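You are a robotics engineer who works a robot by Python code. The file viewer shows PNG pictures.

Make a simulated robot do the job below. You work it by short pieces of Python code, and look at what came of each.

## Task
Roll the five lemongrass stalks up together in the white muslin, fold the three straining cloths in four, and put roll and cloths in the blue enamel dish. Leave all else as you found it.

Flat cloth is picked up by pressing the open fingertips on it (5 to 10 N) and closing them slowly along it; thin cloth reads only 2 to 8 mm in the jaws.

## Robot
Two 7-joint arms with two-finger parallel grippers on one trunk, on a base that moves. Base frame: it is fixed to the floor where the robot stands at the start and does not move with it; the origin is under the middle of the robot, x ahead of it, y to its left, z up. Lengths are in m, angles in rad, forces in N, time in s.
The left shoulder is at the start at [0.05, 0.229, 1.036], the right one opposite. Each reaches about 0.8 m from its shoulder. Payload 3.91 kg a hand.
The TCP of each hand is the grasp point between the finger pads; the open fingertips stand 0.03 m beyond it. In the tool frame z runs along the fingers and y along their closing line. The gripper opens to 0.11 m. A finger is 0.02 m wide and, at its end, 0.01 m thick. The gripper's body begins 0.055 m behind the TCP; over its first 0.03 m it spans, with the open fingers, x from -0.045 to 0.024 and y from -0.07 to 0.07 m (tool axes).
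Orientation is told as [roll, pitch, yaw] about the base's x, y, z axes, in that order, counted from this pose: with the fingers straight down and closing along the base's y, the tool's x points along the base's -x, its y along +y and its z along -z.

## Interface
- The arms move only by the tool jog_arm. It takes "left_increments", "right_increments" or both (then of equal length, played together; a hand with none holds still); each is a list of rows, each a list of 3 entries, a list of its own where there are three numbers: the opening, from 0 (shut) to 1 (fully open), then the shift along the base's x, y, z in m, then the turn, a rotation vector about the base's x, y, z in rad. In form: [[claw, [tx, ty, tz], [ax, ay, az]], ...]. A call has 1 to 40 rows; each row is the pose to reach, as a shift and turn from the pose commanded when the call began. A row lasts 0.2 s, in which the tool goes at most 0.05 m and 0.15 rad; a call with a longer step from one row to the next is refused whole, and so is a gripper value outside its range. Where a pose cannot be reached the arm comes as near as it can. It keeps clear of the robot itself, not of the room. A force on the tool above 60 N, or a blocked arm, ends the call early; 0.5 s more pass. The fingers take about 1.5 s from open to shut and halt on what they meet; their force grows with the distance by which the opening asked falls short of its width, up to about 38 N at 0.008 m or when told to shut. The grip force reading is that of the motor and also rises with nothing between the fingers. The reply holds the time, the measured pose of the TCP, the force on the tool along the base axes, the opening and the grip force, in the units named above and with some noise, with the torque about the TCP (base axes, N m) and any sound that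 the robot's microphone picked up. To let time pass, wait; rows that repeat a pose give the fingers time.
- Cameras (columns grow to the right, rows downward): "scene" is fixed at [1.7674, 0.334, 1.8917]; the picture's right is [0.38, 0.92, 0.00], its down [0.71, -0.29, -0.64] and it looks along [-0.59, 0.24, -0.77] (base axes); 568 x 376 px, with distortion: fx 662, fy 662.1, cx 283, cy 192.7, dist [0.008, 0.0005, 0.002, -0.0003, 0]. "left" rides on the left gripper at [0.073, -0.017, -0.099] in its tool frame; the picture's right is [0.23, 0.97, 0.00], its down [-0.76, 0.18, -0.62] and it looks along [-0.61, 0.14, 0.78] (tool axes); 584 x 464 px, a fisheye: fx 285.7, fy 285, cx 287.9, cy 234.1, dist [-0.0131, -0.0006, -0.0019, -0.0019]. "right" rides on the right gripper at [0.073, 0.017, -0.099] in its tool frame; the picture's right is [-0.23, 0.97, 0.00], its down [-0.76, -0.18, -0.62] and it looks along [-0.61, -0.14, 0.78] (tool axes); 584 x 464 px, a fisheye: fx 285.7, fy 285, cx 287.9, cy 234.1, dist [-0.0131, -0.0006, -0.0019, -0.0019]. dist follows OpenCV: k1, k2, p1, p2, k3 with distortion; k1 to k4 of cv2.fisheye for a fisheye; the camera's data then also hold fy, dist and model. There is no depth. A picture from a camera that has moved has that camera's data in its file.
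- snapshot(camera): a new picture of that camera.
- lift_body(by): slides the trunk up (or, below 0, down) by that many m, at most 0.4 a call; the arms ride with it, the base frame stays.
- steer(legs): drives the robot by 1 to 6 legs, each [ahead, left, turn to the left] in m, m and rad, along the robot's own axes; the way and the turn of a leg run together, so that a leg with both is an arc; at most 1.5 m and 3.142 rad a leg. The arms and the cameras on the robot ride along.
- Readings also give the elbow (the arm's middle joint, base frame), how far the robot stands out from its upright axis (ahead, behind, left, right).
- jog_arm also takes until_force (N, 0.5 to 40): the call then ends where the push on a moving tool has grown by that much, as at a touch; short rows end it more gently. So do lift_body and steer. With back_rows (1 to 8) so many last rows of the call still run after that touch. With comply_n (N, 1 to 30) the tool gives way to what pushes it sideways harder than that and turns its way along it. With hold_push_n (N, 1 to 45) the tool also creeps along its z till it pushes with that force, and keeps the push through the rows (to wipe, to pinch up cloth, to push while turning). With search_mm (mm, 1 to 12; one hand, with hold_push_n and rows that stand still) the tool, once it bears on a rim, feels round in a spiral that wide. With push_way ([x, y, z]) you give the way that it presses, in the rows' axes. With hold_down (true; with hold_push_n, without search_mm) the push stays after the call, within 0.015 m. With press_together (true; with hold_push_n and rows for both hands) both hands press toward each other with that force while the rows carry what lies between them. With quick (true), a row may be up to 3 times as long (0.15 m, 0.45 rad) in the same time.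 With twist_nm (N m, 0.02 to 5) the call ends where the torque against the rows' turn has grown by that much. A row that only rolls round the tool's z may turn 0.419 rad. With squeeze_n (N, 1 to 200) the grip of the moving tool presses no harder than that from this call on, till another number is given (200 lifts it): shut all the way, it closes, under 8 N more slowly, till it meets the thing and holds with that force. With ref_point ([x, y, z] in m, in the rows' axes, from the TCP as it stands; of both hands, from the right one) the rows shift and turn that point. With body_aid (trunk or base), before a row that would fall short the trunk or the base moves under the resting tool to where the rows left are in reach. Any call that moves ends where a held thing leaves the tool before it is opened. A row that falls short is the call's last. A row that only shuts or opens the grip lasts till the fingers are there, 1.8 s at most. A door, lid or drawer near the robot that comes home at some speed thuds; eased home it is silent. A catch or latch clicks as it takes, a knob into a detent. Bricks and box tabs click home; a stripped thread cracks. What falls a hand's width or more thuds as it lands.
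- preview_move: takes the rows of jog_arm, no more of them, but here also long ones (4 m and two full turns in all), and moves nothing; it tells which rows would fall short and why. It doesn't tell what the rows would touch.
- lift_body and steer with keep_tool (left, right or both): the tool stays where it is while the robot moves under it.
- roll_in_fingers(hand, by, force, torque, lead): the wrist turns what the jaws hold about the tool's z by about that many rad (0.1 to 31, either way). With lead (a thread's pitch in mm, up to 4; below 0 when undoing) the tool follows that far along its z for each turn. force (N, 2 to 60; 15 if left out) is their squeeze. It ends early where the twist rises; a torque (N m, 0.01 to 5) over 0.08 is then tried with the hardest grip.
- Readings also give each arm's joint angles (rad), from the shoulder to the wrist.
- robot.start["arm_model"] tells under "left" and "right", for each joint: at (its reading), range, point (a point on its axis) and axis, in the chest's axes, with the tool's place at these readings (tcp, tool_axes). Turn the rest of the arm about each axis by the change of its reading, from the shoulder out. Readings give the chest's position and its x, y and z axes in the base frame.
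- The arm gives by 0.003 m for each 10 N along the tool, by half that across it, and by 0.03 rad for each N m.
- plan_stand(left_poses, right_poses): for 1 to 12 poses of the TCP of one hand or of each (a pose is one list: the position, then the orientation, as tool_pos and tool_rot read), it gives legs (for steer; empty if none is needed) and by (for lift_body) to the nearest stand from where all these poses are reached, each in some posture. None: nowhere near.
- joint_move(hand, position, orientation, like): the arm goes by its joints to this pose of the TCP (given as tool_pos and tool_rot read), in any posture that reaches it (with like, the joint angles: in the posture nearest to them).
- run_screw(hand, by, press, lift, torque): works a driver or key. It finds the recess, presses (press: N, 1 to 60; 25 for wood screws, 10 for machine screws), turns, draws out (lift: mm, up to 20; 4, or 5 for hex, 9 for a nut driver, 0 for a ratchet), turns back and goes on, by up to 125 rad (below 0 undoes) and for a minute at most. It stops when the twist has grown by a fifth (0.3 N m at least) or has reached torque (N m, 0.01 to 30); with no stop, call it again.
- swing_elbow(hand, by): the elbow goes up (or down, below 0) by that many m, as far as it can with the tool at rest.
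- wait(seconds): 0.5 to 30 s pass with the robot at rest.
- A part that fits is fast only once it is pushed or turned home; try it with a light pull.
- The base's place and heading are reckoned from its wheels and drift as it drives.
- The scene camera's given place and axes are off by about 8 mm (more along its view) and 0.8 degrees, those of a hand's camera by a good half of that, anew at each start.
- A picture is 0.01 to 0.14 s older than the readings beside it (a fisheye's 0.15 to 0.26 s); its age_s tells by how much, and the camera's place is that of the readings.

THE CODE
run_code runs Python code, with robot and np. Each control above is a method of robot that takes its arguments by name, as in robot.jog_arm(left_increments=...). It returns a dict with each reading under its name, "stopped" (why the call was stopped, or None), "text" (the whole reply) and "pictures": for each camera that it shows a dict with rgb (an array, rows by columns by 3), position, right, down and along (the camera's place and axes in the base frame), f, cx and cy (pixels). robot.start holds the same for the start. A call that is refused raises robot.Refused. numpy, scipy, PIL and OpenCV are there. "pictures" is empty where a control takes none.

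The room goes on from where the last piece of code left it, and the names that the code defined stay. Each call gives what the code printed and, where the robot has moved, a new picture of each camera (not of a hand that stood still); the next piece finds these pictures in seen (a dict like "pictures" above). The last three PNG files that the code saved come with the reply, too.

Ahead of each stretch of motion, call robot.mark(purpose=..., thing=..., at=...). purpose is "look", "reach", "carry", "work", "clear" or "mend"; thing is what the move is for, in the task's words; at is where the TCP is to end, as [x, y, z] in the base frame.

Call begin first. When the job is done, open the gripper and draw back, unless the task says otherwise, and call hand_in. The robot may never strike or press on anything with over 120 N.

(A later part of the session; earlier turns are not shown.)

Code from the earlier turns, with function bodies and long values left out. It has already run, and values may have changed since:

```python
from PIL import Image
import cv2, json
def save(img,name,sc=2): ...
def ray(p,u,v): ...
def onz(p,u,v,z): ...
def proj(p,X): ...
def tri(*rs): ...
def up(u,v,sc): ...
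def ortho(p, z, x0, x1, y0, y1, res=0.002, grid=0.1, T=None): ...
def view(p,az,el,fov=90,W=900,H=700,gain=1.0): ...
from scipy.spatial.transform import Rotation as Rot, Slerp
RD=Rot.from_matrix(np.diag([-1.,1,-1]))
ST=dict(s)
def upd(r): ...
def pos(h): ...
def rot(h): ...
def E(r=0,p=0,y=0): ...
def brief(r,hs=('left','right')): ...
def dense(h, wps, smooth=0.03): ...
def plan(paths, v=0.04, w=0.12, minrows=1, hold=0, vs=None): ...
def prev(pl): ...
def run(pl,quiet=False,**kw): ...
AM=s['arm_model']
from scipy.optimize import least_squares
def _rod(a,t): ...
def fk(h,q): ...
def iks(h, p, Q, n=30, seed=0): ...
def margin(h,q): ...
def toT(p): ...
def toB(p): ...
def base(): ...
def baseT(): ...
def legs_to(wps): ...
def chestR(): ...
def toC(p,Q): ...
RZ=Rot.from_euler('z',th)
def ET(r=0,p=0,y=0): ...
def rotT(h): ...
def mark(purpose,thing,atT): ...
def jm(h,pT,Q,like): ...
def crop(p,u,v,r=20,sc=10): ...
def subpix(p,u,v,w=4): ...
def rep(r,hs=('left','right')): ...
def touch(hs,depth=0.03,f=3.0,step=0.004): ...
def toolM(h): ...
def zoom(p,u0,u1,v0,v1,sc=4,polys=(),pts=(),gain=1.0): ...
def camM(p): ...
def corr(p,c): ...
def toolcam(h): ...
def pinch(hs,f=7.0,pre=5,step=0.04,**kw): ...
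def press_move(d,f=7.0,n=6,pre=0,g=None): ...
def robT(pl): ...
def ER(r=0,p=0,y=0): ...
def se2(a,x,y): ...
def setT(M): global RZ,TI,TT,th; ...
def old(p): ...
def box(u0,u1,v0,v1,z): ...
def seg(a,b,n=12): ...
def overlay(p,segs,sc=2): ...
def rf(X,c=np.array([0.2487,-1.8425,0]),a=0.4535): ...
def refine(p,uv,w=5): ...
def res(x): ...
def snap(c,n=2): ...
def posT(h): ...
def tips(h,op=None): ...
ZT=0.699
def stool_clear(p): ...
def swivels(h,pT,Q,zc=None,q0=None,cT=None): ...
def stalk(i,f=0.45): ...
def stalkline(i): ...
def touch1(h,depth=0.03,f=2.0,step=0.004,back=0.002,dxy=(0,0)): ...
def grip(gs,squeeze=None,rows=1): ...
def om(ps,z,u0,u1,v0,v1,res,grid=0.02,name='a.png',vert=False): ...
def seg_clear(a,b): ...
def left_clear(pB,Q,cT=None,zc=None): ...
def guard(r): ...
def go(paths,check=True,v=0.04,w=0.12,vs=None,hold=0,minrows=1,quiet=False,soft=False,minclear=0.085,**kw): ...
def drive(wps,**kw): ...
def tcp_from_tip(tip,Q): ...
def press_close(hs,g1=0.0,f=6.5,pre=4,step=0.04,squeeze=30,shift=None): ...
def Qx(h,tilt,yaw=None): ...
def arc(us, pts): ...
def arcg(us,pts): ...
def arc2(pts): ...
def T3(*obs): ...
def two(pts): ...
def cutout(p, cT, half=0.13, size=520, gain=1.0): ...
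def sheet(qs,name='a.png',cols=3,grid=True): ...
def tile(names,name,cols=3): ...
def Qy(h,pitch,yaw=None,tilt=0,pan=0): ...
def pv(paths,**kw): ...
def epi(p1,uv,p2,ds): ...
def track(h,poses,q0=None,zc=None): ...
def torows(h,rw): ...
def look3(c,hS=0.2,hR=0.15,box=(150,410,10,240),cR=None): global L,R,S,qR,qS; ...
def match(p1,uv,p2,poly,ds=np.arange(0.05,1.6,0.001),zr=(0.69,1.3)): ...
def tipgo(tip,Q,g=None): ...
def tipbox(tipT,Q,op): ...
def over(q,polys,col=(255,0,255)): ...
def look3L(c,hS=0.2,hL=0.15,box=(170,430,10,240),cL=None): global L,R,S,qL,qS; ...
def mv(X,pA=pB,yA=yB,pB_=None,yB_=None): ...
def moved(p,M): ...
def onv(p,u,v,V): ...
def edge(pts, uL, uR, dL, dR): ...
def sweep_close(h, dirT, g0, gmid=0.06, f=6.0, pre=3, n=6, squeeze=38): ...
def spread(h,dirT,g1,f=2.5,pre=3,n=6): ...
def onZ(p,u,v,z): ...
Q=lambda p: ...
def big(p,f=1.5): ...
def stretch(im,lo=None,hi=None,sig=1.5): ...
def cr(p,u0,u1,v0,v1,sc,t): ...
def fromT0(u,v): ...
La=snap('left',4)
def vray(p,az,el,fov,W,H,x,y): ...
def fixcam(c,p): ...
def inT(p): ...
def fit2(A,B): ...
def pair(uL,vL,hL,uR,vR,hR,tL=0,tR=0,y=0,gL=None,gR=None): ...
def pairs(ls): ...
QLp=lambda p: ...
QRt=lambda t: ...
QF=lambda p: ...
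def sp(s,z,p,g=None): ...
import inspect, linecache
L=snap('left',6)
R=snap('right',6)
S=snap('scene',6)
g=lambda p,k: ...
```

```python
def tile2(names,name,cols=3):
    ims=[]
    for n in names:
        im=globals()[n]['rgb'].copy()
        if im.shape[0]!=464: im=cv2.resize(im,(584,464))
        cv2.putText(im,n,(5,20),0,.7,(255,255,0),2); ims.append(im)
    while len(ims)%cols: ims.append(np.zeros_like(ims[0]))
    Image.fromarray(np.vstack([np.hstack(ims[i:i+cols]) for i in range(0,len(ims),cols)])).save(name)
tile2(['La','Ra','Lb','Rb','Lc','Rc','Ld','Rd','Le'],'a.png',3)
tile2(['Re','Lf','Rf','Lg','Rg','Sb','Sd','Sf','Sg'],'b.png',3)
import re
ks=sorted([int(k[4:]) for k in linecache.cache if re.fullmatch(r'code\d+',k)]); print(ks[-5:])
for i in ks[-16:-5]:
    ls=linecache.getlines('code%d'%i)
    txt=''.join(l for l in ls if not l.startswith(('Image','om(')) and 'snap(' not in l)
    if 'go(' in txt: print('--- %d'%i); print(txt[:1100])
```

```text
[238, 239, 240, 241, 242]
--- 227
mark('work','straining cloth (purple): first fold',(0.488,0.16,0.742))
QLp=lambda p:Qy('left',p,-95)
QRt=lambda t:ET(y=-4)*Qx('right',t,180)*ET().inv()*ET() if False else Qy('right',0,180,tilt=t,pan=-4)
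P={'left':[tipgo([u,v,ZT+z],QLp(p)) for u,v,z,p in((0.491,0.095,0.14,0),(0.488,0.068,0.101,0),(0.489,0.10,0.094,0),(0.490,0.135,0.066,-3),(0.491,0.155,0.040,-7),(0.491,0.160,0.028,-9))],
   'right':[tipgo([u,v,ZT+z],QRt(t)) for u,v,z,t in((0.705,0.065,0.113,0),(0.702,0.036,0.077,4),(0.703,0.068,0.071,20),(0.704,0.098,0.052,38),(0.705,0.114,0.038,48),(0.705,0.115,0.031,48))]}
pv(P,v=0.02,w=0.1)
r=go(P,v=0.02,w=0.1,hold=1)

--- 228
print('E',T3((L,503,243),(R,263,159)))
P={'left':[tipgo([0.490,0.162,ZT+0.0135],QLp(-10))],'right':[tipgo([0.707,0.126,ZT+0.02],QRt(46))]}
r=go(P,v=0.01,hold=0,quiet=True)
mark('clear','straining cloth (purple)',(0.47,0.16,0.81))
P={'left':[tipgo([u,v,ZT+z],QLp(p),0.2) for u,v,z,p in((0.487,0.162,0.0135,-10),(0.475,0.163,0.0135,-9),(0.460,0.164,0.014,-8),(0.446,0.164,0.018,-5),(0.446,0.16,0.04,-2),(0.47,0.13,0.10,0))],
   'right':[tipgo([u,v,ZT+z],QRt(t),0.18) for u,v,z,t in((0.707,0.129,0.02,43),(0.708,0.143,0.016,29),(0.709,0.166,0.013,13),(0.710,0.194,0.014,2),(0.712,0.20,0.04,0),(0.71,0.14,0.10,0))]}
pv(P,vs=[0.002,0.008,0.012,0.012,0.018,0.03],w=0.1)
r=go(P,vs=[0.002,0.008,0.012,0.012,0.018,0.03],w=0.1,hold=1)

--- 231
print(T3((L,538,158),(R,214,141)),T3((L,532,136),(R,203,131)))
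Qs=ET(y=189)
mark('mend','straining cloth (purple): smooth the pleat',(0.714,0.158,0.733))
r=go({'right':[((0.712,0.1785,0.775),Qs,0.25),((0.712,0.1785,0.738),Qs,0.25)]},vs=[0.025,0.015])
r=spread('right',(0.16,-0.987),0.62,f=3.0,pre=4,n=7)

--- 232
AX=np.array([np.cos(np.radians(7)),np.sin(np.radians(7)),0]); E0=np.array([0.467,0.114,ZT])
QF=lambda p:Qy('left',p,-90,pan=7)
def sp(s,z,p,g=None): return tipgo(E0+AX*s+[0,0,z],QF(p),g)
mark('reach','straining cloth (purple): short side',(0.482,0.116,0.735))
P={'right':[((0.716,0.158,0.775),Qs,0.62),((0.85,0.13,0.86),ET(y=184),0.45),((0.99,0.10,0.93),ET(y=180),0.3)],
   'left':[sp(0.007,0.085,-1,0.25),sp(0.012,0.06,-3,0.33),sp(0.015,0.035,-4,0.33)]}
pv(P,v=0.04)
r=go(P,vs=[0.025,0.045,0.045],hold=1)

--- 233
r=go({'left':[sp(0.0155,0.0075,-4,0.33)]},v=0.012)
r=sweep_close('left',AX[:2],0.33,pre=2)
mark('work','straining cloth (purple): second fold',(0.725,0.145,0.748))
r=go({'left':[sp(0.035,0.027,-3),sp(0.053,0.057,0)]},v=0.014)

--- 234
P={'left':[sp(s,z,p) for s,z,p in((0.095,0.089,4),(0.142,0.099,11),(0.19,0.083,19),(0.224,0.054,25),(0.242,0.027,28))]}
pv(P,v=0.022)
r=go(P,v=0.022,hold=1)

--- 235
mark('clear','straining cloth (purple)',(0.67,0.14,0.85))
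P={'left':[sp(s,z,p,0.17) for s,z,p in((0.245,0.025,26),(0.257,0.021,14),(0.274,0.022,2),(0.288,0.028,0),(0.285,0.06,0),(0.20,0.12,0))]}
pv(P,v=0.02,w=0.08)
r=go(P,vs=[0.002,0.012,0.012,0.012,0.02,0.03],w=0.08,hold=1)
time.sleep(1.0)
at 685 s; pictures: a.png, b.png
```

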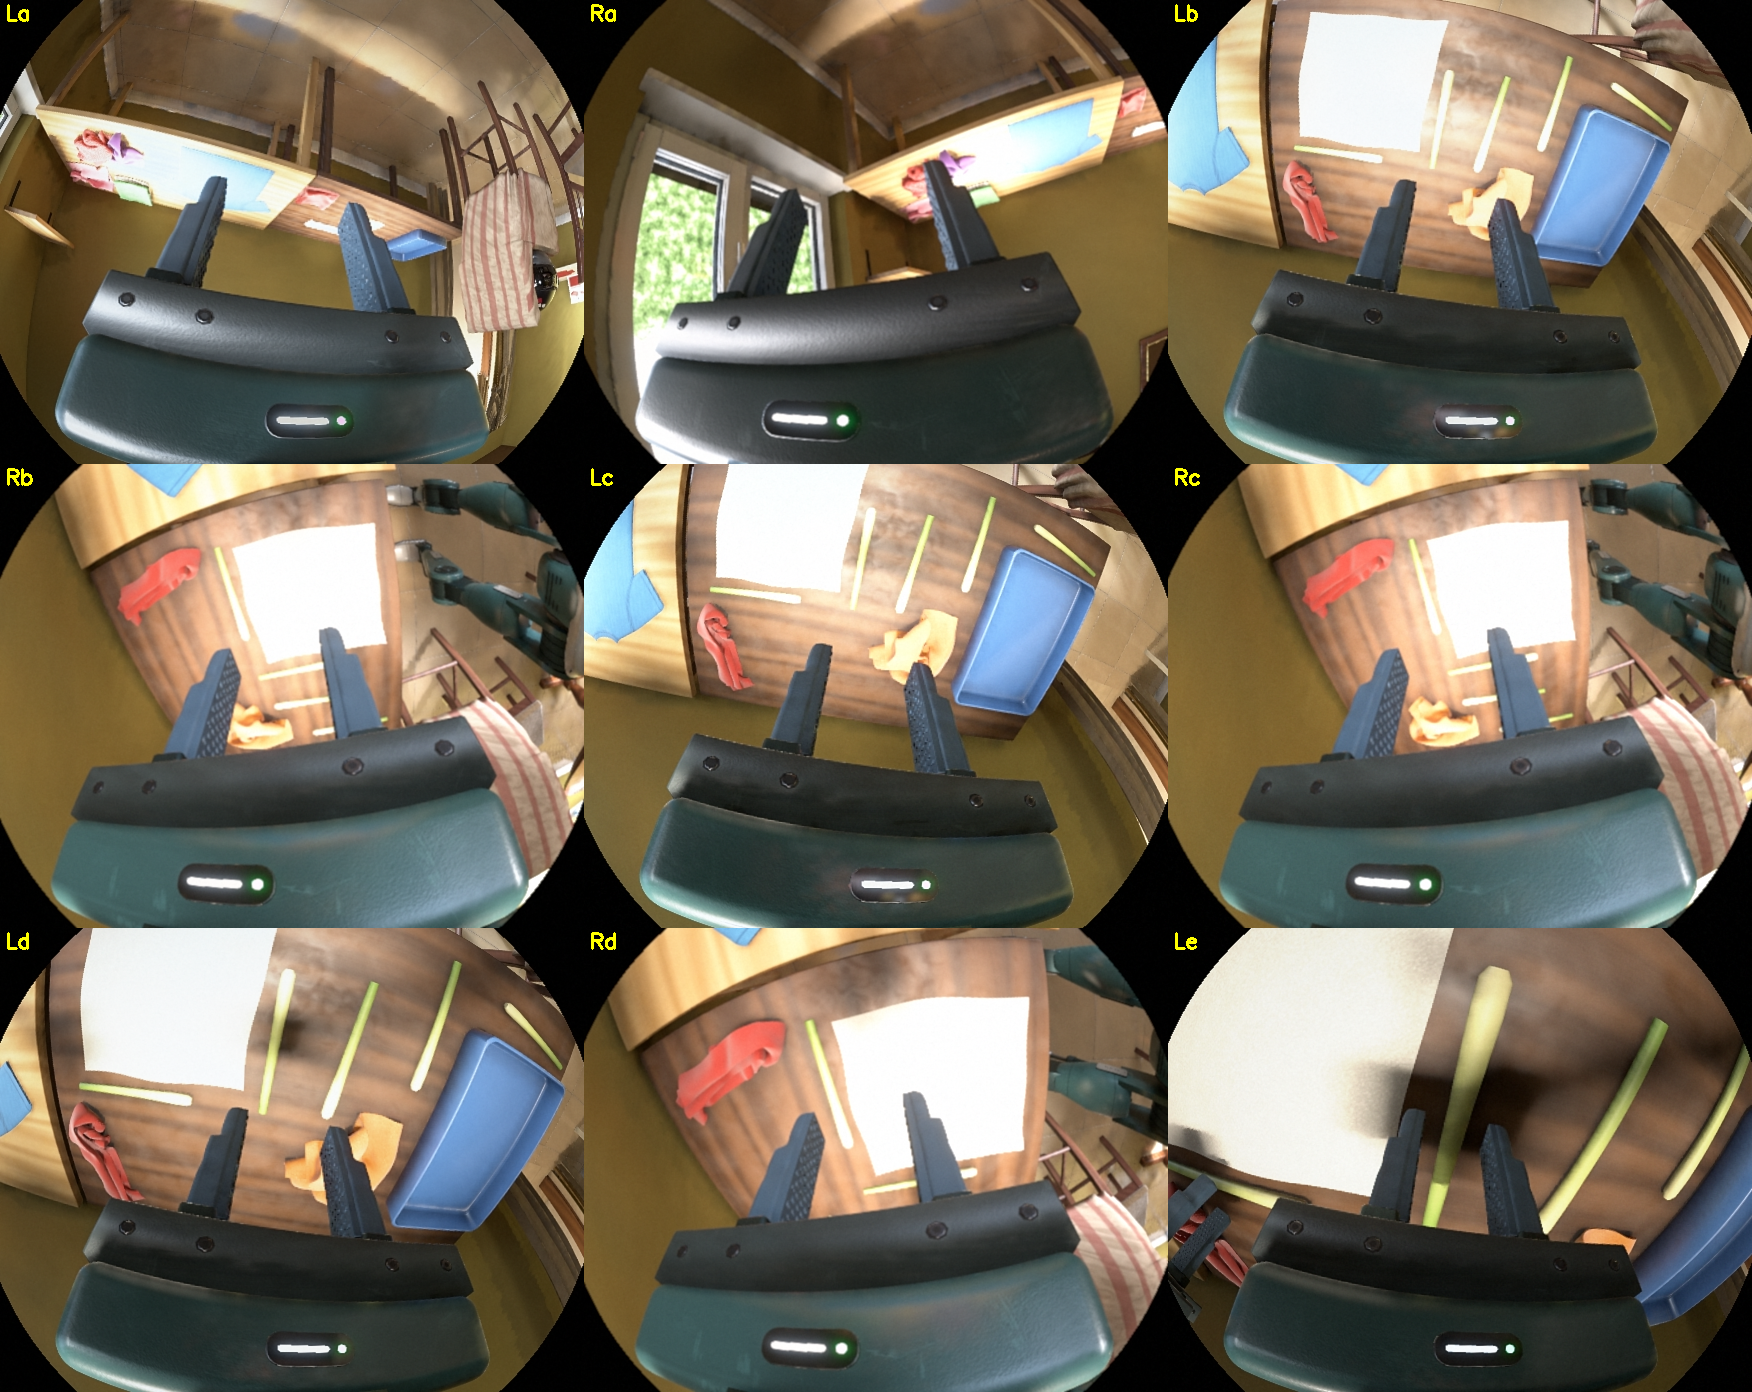

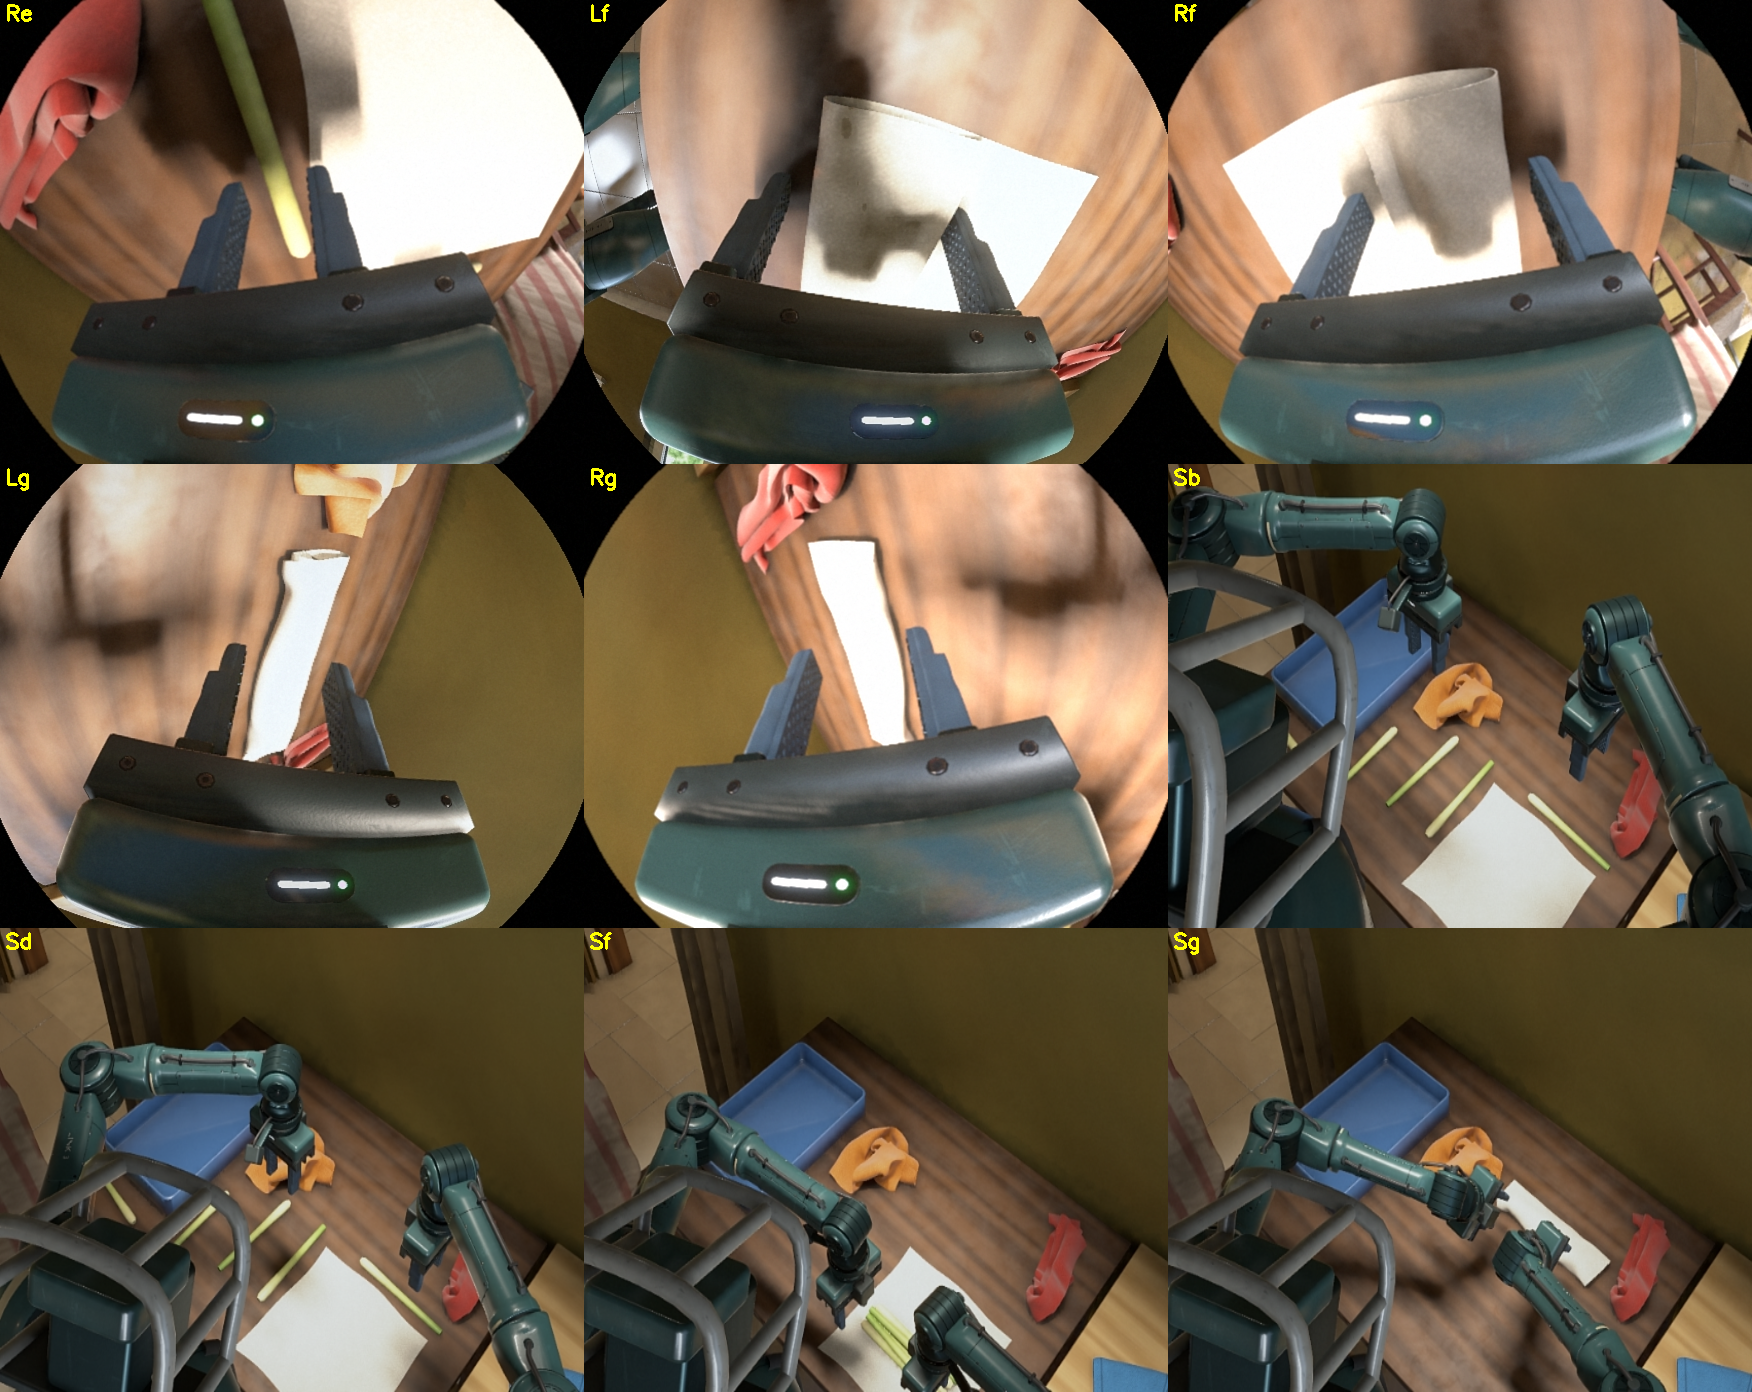

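```python
print(ST['left_joint angles'],toT(ST['left_elbow']),AM['left']['rg'].round(2).tolist())
def geo(tip,Q,st):
    u,v,hd,zc=st; a=np.radians(hd)
    sh=np.array([u+0.05*np.cos(a)-0.229*np.sin(a),v+0.05*np.sin(a)+0.229*np.cos(a),zc])
    ax=RZ.inv().apply((Q*RD).as_matrix()[:,2]); wr=np.array(tip)-ax*0.22
    d=np.linalg.norm(wr-sh);n=(wr-sh)/d; aa=(0.3106**2-0.3007**2+d*d)/(2*d); rr=np.sqrt(max(0.3106**2-aa*aa,0))
    o=np.cross([0,0,1],n);o/=np.linalg.norm(o);u_=np.cross(n,o);best=9
    for sw in np.radians([-15,0,15,30]):
        el=sh+n*aa+rr*(o*np.cos(sw)+u_*np.sin(sw)); best=min(best,seg_clear(sh,el),seg_clear(el,wr))
    return d,best
poses={'rollpick':([0.648,0.40,ZT+0.005],Qx('left',0)),
 'rollmid':([0.40,0.36,ZT+0.08],Qy('left',0,0,tilt=48,pan=70)),
 'rollover':([0.2,0.31,ZT+0.11],Qy('left',0,0,tilt=45,pan=90)),
 'rollin':([0.08,0.30,ZT+0.07],Qy('left',0,0,tilt=45,pan=90)),
 'rolldown':([0.13,0.30,ZT+0.025],Qy('left',0,0,tilt=44,pan=90)),
 'rollout':([0.21,0.30,ZT+0.11],Qy('left',0,0,tilt=44,pan=90)),
 'c_hi':([0.21,0.45,ZT+0.17],Qy('left',8,0,tilt=25)),
 'c31':([0.21,0.31,ZT+0.015],Qy('left',0,0,tilt=15)),
 'c27':([0.21,0.27,ZT+0.015],Qy('left',0,0,tilt=5)),
 'c22':([0.21,0.22,ZT+0.015],Qy('left',0,0,tilt=0)),
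 'c17':([0.21,0.17,ZT+0.015],Qy('left',0,0,tilt=0)),
 'c13':([0.21,0.135,ZT+0.02],Qy('left',0,0,tilt=0))}
for st in [(0.736,-0.285,90,1.135),(0.736,-0.285,75,1.09),(0.736,-0.285,68,1.135),(0.736,-0.285,60,1.135),(0.736,-0.285,60,1.2),(0.736,-0.285,50,1.2),(0.736,-0.285,50,1.25),(0.70,-0.28,55,1.22),(0.68,-0.27,45,1.25),(0.736,-0.285,68,1.22)]:
    print(st,' '.join('%s %.3f/%.3f'%(k,*geo(*p,st)) for k,p in poses.items()))
```

```text
[1.377, 0.476, -1.569, 1.522, 1.403, -1.473, -2.054] [ 0.4323 -0.0496  1.0709] [[-1.15, 2.97], [-0.4, 2.57], [-2.57, 2.57], [0.03, 2.51], [-2.86, 2.86], [-2.01, 2.01], [-3.0, 3.0]]
(0.736, -0.285, 90, 1.135) rollpick 0.684/0.275 rollmid 0.580/0.274 rollover 0.591/0.197 rollin 0.636/0.217 rolldown 0.633/0.237 rollout 0.579/0.179 c_hi 0.654/0.230 c31 0.608/0.164 c27 0.604/0.148 c22 0.579/0.092 c17 0.541/0.045 c13 0.513/0.021
(0.736, -0.285, 75, 1.09) rollpick 0.613/0.309 rollmid 0.509/0.239 rollover 0.532/0.152 rollin 0.584/0.152 rolldown 0.575/0.160 rollout 0.520/0.142 c_hi 0.608/0.229 c31 0.559/0.095 c27 0.556/0.091 c22 0.532/0.064 c17 0.496/0.035 c13 0.471/0.020
(0.736, -0.285, 68, 1.135) rollpick 0.601/0.329 rollmid 0.503/0.244 rollover 0.527/0.159 rollin 0.586/0.169 rolldown 0.580/0.179 rollout 0.515/0.149 c_hi 0.597/0.213 c31 0.565/0.114 c27 0.561/0.109 c22 0.538/0.082 c17 0.505/0.053 c13 0.481/0.039
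(0.736, -0.285, 60, 1.135) rollpick 0.574/0.355 rollmid 0.479/0.242 rollover 0.513/0.161 rollin 0.578/0.171 rolldown 0.570/0.180 rollout 0.501/0.152 c_hi 0.586/0.208 c31 0.559/0.124 c27 0.555/0.119 c22 0.534/0.095 c17 0.503/0.070 c13 0.481/0.059
(0.736, -0.285, 60, 1.2) rollpick 0.601/0.355 rollmid 0.511/0.257 rollover 0.538/0.181 rollin 0.604/0.226 rolldown 0.601/0.236 rollout 0.526/0.171 c_hi 0.597/0.229 c31 0.586/0.161 c27 0.582/0.153 c22 0.562/0.120 c17 0.532/0.088 c13 0.511/0.073
(0.736, -0.285, 50, 1.2) rollpick 0.573/0.385 rollmid 0.489/0.258 rollover 0.529/0.191 rollin 0.603/0.240 rolldown 0.597/0.245 rollout 0.516/0.181 c_hi 0.592/0.238 c31 0.588/0.185 c27 0.583/0.177 c22 0.565/0.145 c17 0.538/0.114 c13 0.519/0.099
(0.736, -0.285, 50, 1.25) rollpick 0.599/0.391 rollmid 0.519/0.276 rollover 0.553/0.213 rollin 0.627/0.291 rolldown 0.625/0.310 rollout 0.541/0.202 c_hi 0.606/0.272 c31 0.613/0.262 c27 0.608/0.233 c22 0.590/0.180 c17 0.565/0.135 c13 0.546/0.114
(0.7, -0.28, 55, 1.22) rollpick 0.597/0.339 rollmid 0.506/0.255 rollover 0.524/0.168 rollin 0.589/0.188 rolldown 0.589/0.207 rollout 0.512/0.158 c_hi 0.575/0.192 c31 0.571/0.135 c27 0.566/0.128 c22 0.547/0.100 c17 0.518/0.069 c13 0.497/0.054
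(0.68, -0.27, 45, 1.25) rollpick 0.582/0.359 rollmid 0.497/0.260 rollover 0.517/0.176 rollin 0.588/0.202 rolldown 0.589/0.223 rollout 0.505/0.167 c_hi 0.563/0.193 c31 0.573/0.154 c27 0.568/0.147 c22 0.551/0.119 c17 0.526/0.089 c13 0.508/0.073
(0.736, -0.285, 68, 1.22) rollpick 0.636/0.329 rollmid 0.543/0.269 rollover 0.561/0.190 rollin 0.622/0.255 rolldown 0.622/0.274 rollout 0.549/0.178 c_hi 0.613/0.271 c31 0.601/0.176 c27 0.596/0.164 c22 0.576/0.121 c17 0.545/0.081 c13 0.522/0.061
at 685 s; pictures: none, as the robot has not moved
```

```python
c,hd=baseT(); a=np.radians(hd)
for nm,uv in (('Rknee',(392,84)),('Lknee',(409,184)),('Rtoe',(387,58)),('Ltoe',(400,124))):
    out=[]
    for z in ((0.35,0.42,0.5) if 'knee' in nm else (0.03,)):
        p=toT(onz(R,*uv,z))[:2]-c; out.append((z,round(p@[np.cos(a),np.sin(a)],3),round(p@[-np.sin(a),np.cos(a)],3)))
    print(nm,out)
# table legs from the stored far view
Image.fromarray(zoom(La,230,480,20,260,4,gain=1.6)).save('a.png')
def ikpath(poses,st,q0):
    u,v,hd,zc=st; m=AM['left']; q=np.array(q0,float)
    C=RZ*Rot.from_euler('z',hd,degrees=True); c=np.r_[toB(np.array([u,v])),zc]
    for k,(tip,Q) in poses.items():
        p=C.inv().apply(toB(tcp_from_tip(tip,Q))-c);Rg=(C.inv()*Q*RD).as_matrix()
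        def res(q):
            a,R_,pts=fk('left',q); return np.r_[(a-p)*100,Rot.from_matrix(R_@Rg.T).as_rotvec()*30,(q[2]+1.57)*0.5]
        r=least_squares(res,np.clip(q,m['rg'][:,0]+1e-3,m['rg'][:,1]-1e-3),bounds=(m['rg'][:,0],m['rg'][:,1]),max_nfev=100);q=r.x
        pts=np.array([toT(C.apply(x)+c) for x in fk('left',q)[2]])
        print('%-9s'%k,q.round(2),'err %.2f'%np.linalg.norm(r.fun[:6]),'m %.2f'%margin('left',q),'elbow',pts[3].round(2),'clr %.3f'%min(seg_clear(pts[1],pts[3]),seg_clear(pts[3],pts[5])))
st=(0.73,-0.29,53,1.19)
ps={'now':([0.85,0.2,0.9],Qx('left',0,-120)),'a':([0.75,0.3,0.85],Qx('left',0,-60))}; ps.update(poses)
ps.update({'mid':([0.42,0.2,0.85],Qx('left',0,0)),'purple':([0.62,0.12,0.706],Qy('left',-5,-90,pan=7)),'red':([0.785,0.14,0.706],Qy('left',-5,-90)),'mid2':([0.42,0.2,0.85],Qx('left',0,0)),'orange':([0.575,0.26,0.706],Qy('left',5,90))})
ikpath(ps,st,ST['left_joint angles'])
```

```text
Rknee [(0.35, np.float64(0.186), np.float64(-0.126)), (0.42, np.float64(0.207), np.float64(-0.143)), (0.5, np.float64(0.232), np.float64(-0.162))]
Lknee [(0.35, np.float64(0.178), np.float64(0.168)), (0.42, np.float64(0.201), np.float64(0.121)), (0.5, np.float64(0.227), np.float64(0.067))]
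Rtoe [(0.03, np.float64(0.083), np.float64(-0.148))]
Ltoe [(0.03, np.float64(0.082), np.float64(0.11))]
now       [ 1.4   0.79 -1.57  1.76  1.43 -1.48 -2.05] err 0.00 m 0.53 elbow [0.55 0.19 1.15] clr 0.373
a         [ 1.3   1.   -1.57  1.56  1.43 -1.34 -1.4 ] err 0.00 m 0.67 elbow [0.48 0.18 1.14] clr 0.364
rollpick  [ 1.04  0.82 -1.57  0.76  1.61 -1.04 -1.  ] err 0.00 m 0.72 elbow [0.52 0.17 1.08] clr 0.373
rollmid   [ 0.88  1.26 -1.57  1.39  0.72 -1.41  0.79] err 0.00 m 0.60 elbow [0.4  0.13 1.12] clr 0.298
rollover  [ 0.73  1.54 -1.57  1.19  1.05 -1.14  0.67] err 0.00 m 0.87 elbow [0.34 0.09 1.17] clr 0.231
rollin    [ 0.44  1.33 -1.57  0.56  1.45 -0.76  0.28] err 0.00 m 0.52 elbow [0.36 0.1  1.11] clr 0.252
rolldown  [ 0.46  1.26 -1.57  0.63  1.32 -0.8   0.46] err 0.00 m 0.59 elbow [0.38 0.1  1.09] clr 0.264
rollout   [ 0.73  1.57 -1.57  1.27  1.05 -1.15  0.71] err 0.00 m 0.86 elbow [0.34 0.08 1.18] clr 0.224
c_hi      [ 0.95  1.52 -1.57  0.64  2.08 -0.73 -1.87] err 0.00 m 0.61 elbow [0.35 0.1  1.17] clr 0.241
c31       [-0.08  1.45 -1.12  0.76  2.86 -0.55 -2.35] err 0.04 m 0.00 elbow [0.34 0.07 1.13] clr 0.216
c27       [ 0.26  1.49 -1.57  0.81  2.82 -0.65 -2.25] err 0.00 m 0.04 elbow [0.34 0.08 1.15] clr 0.224
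c22       [ 0.17  1.57 -1.57  0.98  2.84 -0.61 -2.25] err 0.00 m 0.02 elbow [0.33 0.08 1.17] clr 0.215
c17       [ 0.76  1.67 -2.21  1.18  2.86 -0.48 -2.31] err 0.06 m 0.00 elbow [0.32 0.06 1.19] clr 0.193
c13       [ 0.8   1.75 -2.27  1.31  2.86 -0.4  -2.35] err 0.04 m 0.00 elbow [0.31 0.04 1.21] clr 0.175
mid       [ 0.91  1.98 -1.57  1.97  1.57 -0.91 -0.93] err 0.00 m 0.54 elbow [ 0.29 -0.    1.25] clr 0.134
purple    [ 0.64  1.35 -1.57  2.05  0.84 -0.83 -1.41] err 0.00 m 0.47 elbow [0.37 0.11 1.12] clr 0.266
red       [ 0.87  0.88 -1.57  1.8   0.97 -1.08 -1.45] err 0.00 m 0.72 elbow [0.49 0.15 1.05] clr 0.365
mid2      [ 0.91  1.98 -1.57  1.97  1.57 -0.91 -0.93] err 0.00 m 0.54 elbow [ 0.29 -0.    1.25] clr 0.134
orange    [ 0.86  1.25 -1.57  1.58  1.25 -0.98  1.1 ] err 0.00 m 0.93 elbow [0.4  0.13 1.11] clr 0.298
at 685 s; pictures: a.png
```

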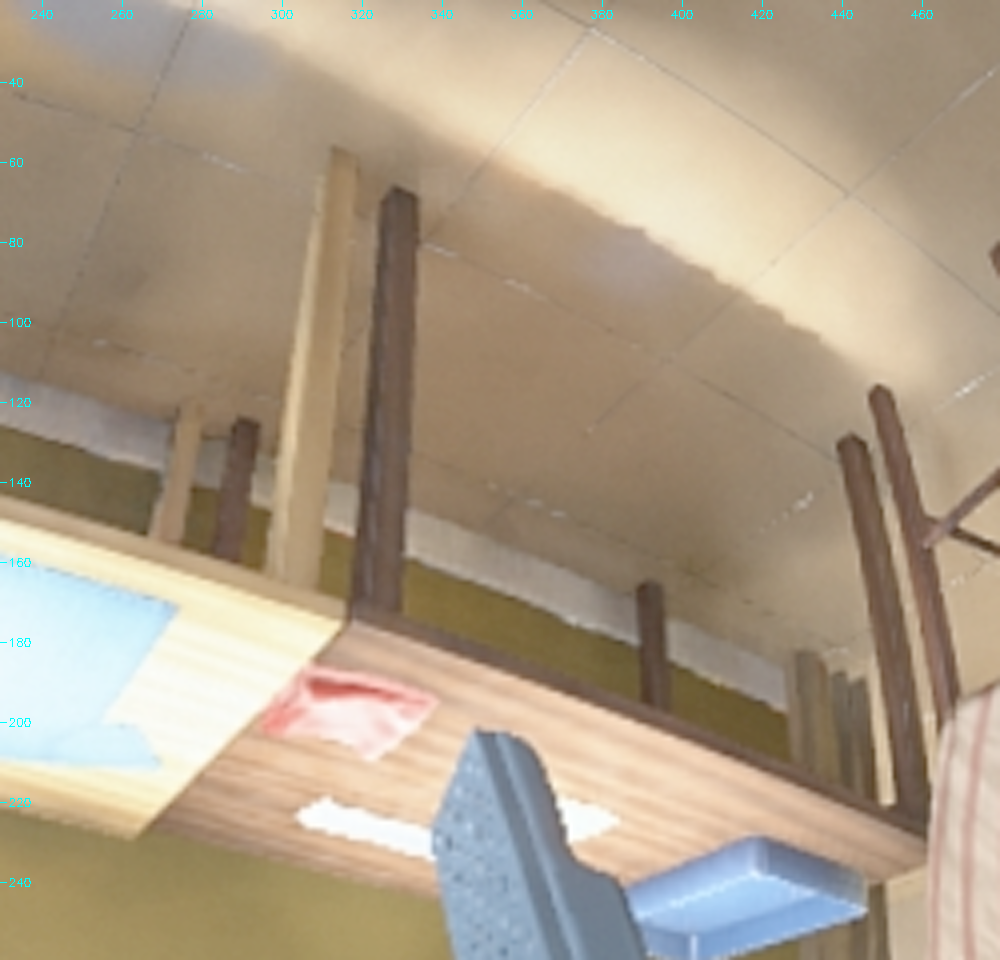

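```python
Sbefore=S; Lbefore=L
mark('reach','the muslin roll',(0.648,0.40,0.735))
r=upd(robot.lift_body(by=0.062)); guard(r)
r=drive([(0.728,-0.292,54)])
print(posT('left'),rotT('left'),posT('right'),ST['chest position'])
L=snap('left',4); S=snap('scene',4)
om([Lbefore,L,S],ZT+0.006,0.42,0.95,0.0,0.5,0.0008,0.05,'a.png')
```

```text
legs [[0.029, 0.097, -0.723]]
t=688.5 stopped=None
  left [1.0297 0.6955 0.9112] [  0.1   0.  -88.3] F [-0.4, -0.4, -1.6] open 0.0182 gf 0.0 elb [0.7789, 0.5319, 1.132]
  right [1.353  0.6224 0.9896] [  0.3  -0.1 174.4] F [-0.2, -0.4, 0.0] open 0.0328 gf 0.0 elb [1.598, 0.449, 1.192]
  # stops so far: 2
base (array([ 0.7296, -0.2939]), np.float64(54.0587592411644)) [0.59, 0.3, 0.41, 0.53]
[0.9401 0.169  0.9112] [   0.1146    0.     -124.1311] [ 1.1545 -0.0775  0.9914] [1.1303, 0.2007, 1.1874]
at 689 s; pictures: scene, right, left, a.png
```

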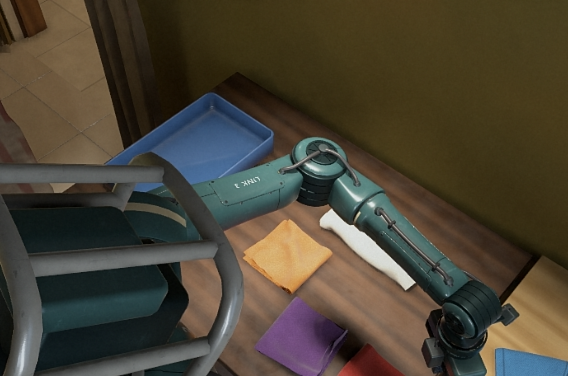

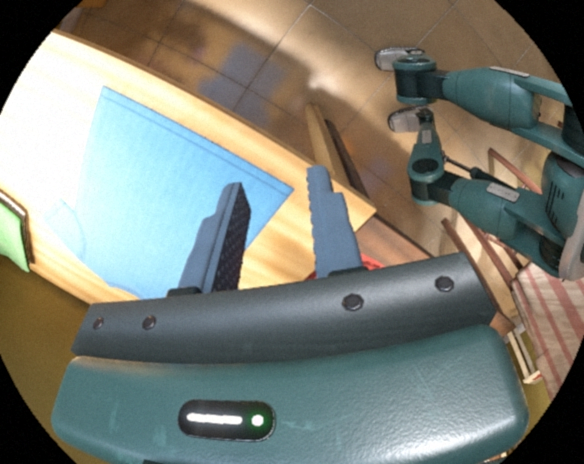

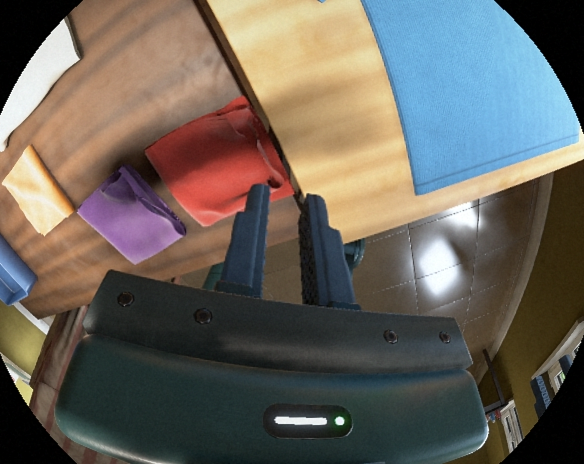

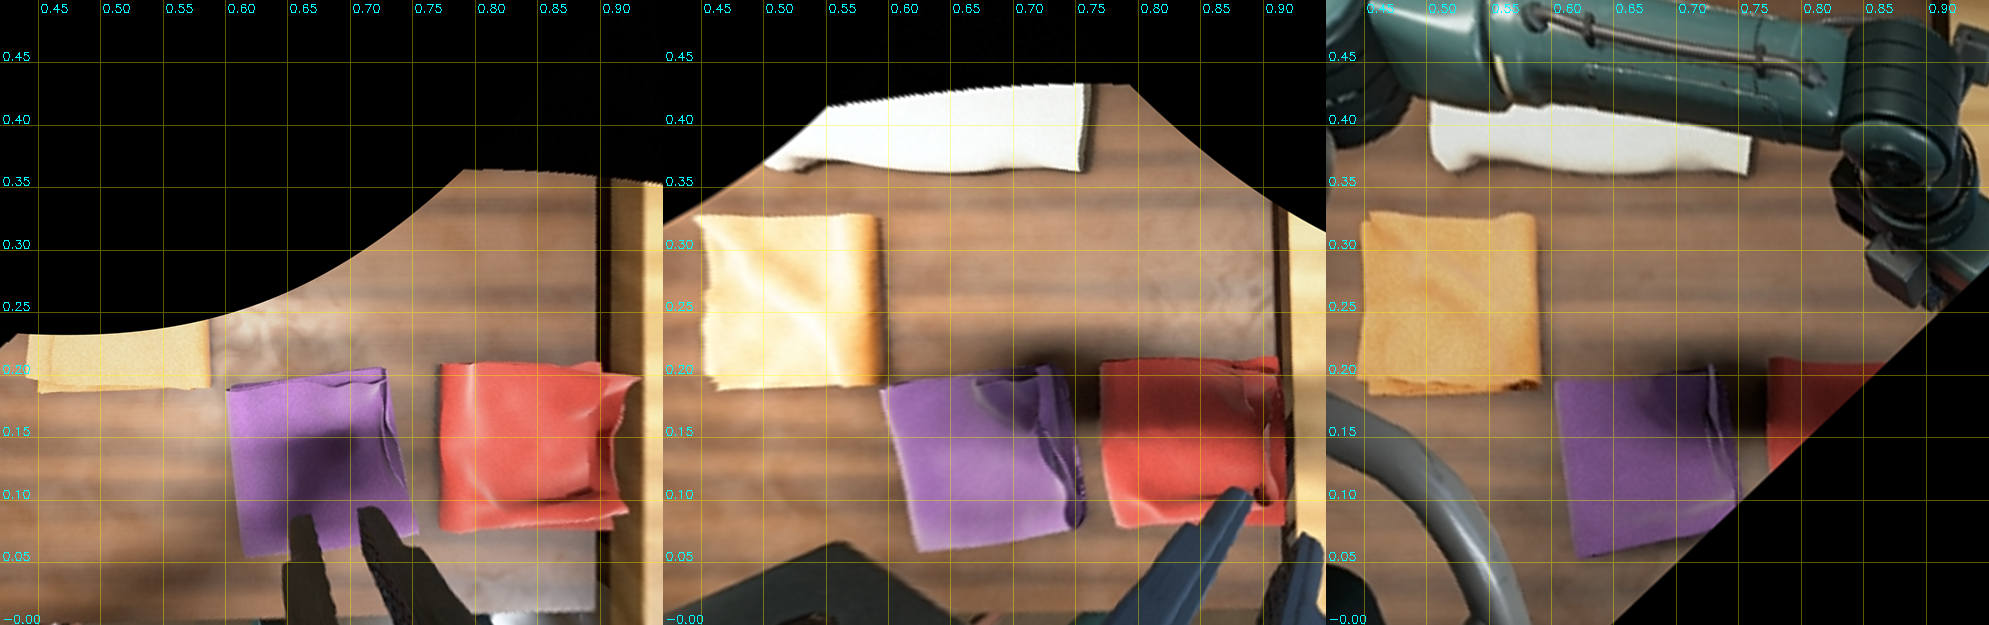

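```python
Qv=Qx('left',0,0)
P={'left':[((0.80,0.30,0.87),Qx('left',0,-62),0.55),((0.665,0.39,0.82),Qx('left',0,-8),0.85),((0.648,0.40,0.795),Qv,0.85)]}
pv(P,w=0.14)
r=go(P,w=0.14,hold=1)
L=snap('left',4); S=snap('scene',4)
om([L,S],ZT+0.008,0.48,0.80,0.32,0.48,0.0004,0.02,'a.png',vert=True)
Image.fromarray(zoom(L,120,480,0,330,3,gain=0.7)).save('b.png')
```

```text
17 rows; clear 0.36001130320034463 | every row is in reach
t=692.5 stopped=None
  left [0.6482 0.4001 0.7945] [0.  0.  0.1] F [-0.5, -0.3, -1.4] open 0.0944 gf 0.1
  # stops so far: 2
  elbows [0.4916 0.1693 1.0969] [ 1.2564 -0.3635  1.192 ]
at 693 s; pictures: scene, left, a.png, b.png
```

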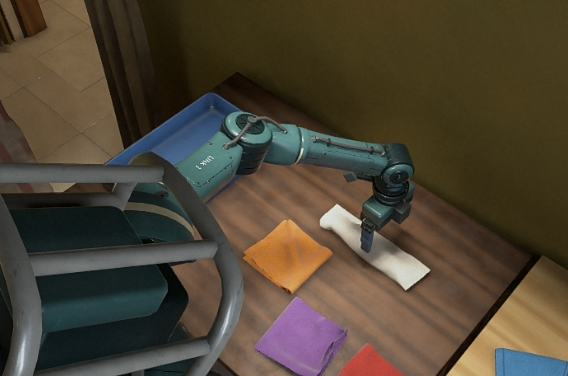

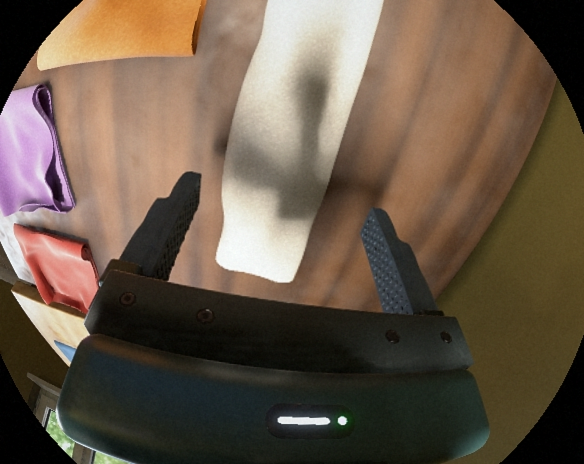

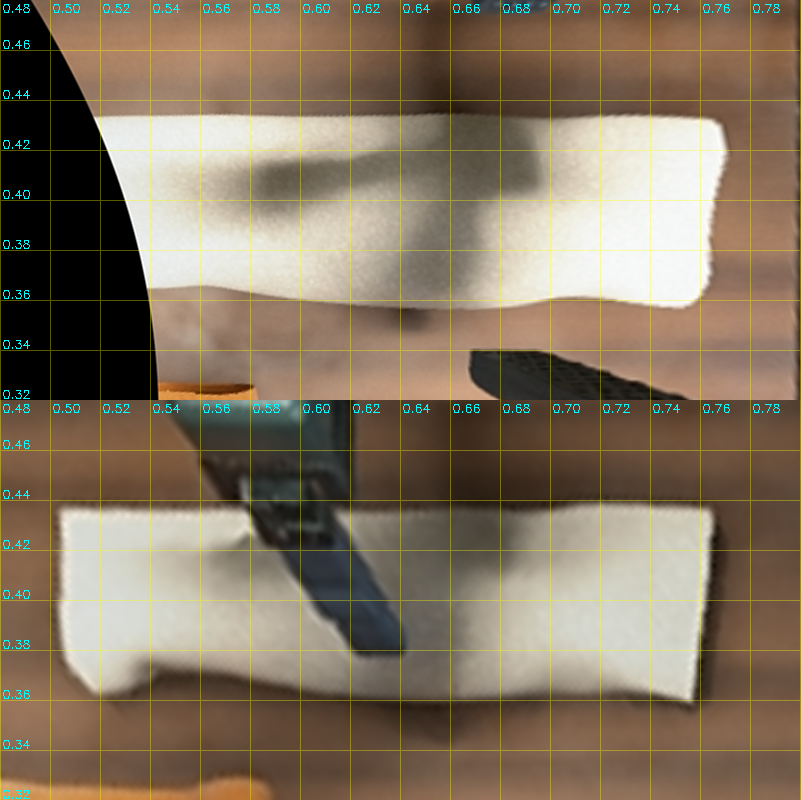

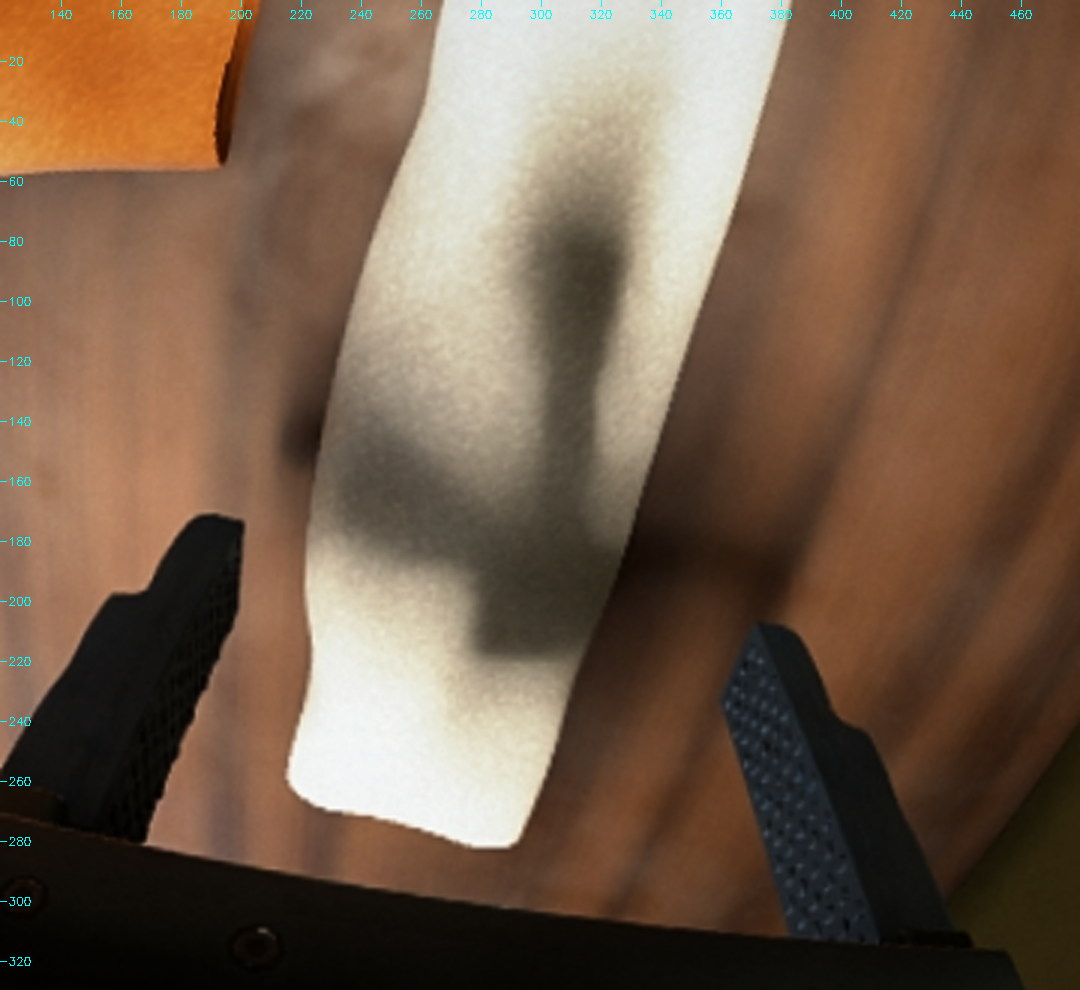

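```python
QR_=lambda t,pan:Qy('left',0,0,tilt=t,pan=pan)
def rp(u,v,z,t,pan,g=None): return tipgo([u,v,ZT+z],QR_(t,pan),g)
carry=[rp(0.648,0.39,0.0045,0,0),rp(0.648,0.39,0.02,25,0),rp(0.645,0.39,0.04,50,0),rp(0.52,0.39,0.07,55,35),rp(0.38,0.35,0.105,53,75),rp(0.24,0.315,0.115,50,90),rp(0.11,0.303,0.11,46,90),rp(0.08,0.302,0.072,45,90),rp(0.10,0.302,0.04,45,90),rp(0.128,0.302,0.026,44,90),rp(0.2,0.302,0.11,44,90)]
pv({'left':carry})
mark('reach','the muslin roll',(0.648,0.397,0.734))
r=go({'left':[((0.648,0.397,0.77),Qv,0.85),((0.648,0.397,0.741),Qv,0.85)]},vs=[0.025,0.015])
r=touch1('left',depth=0.014,f=2.5,step=0.003,back=0.001)
```

```text
34 rows; clear 0.17143574168406875 | every row is in reach
t=693.7 stopped=None
  left [0.6478 0.3974 0.7408] [ 0.   0.1 -0.1] F [-0.5, -0.2, -1.4] open 0.0944 gf 0.2
  # stops so far: 2
  elbows [0.5159 0.1652 1.0681] [ 1.2564 -0.3635  1.192 ]
t=695.5 stopped=None
  left [0.6478 0.397  0.7357] [ 0.1  0.1 -0.1] F [-0.6, -0.4, -1.5] open 0.0944 gf 0.1
  # a touch in row 4; it went on from row 6
  # stops so far: 2
at 696 s; pictures: scene, left
```

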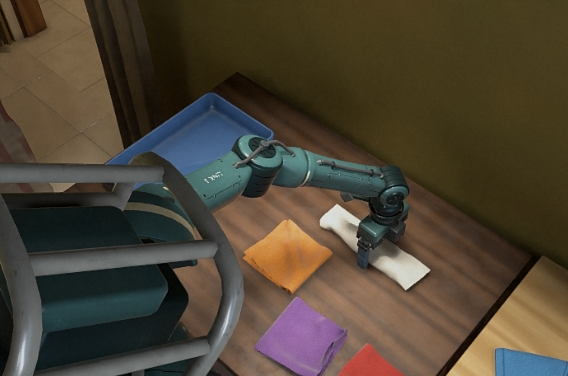

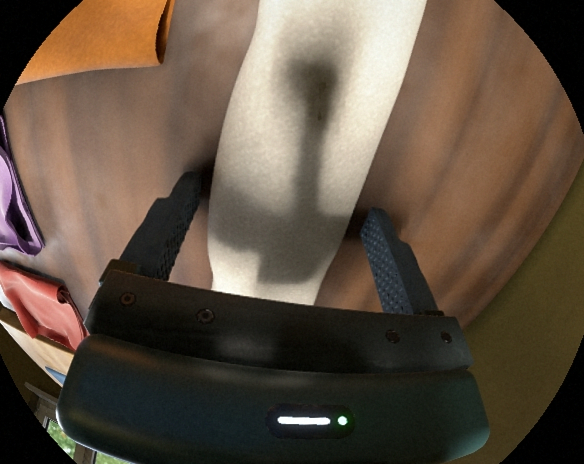

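```python
F0=np.array(r['left_ft_force']);T0=np.array(r['left_torque'])
r=go({'left':[((0.648,0.391,0.7354),Qv,0.26)]},v=0.0006,hold=2,squeeze_n=10,soft=True)
L=snap('left',3); S=snap('scene',4)
Image.fromarray(np.hstack([zoom(L,160,440,0,320,3,gain=0.7),cv2.resize(zoom(S,300,450,170,310,6),(1028,960))])).save('b.png')
```

```text
t=700.7 stopped=None
  left [0.6484 0.3918 0.7356] [-0.  -0.2 -0.1] F [-0.9, 0.5, 0.0] open 0.0566 gf 6.4
  # stops so far: 2
  elbows [0.5118 0.1629 1.066 ] [ 1.2564 -0.3635  1.192 ]
at 701 s; pictures: scene, left, b.png
```

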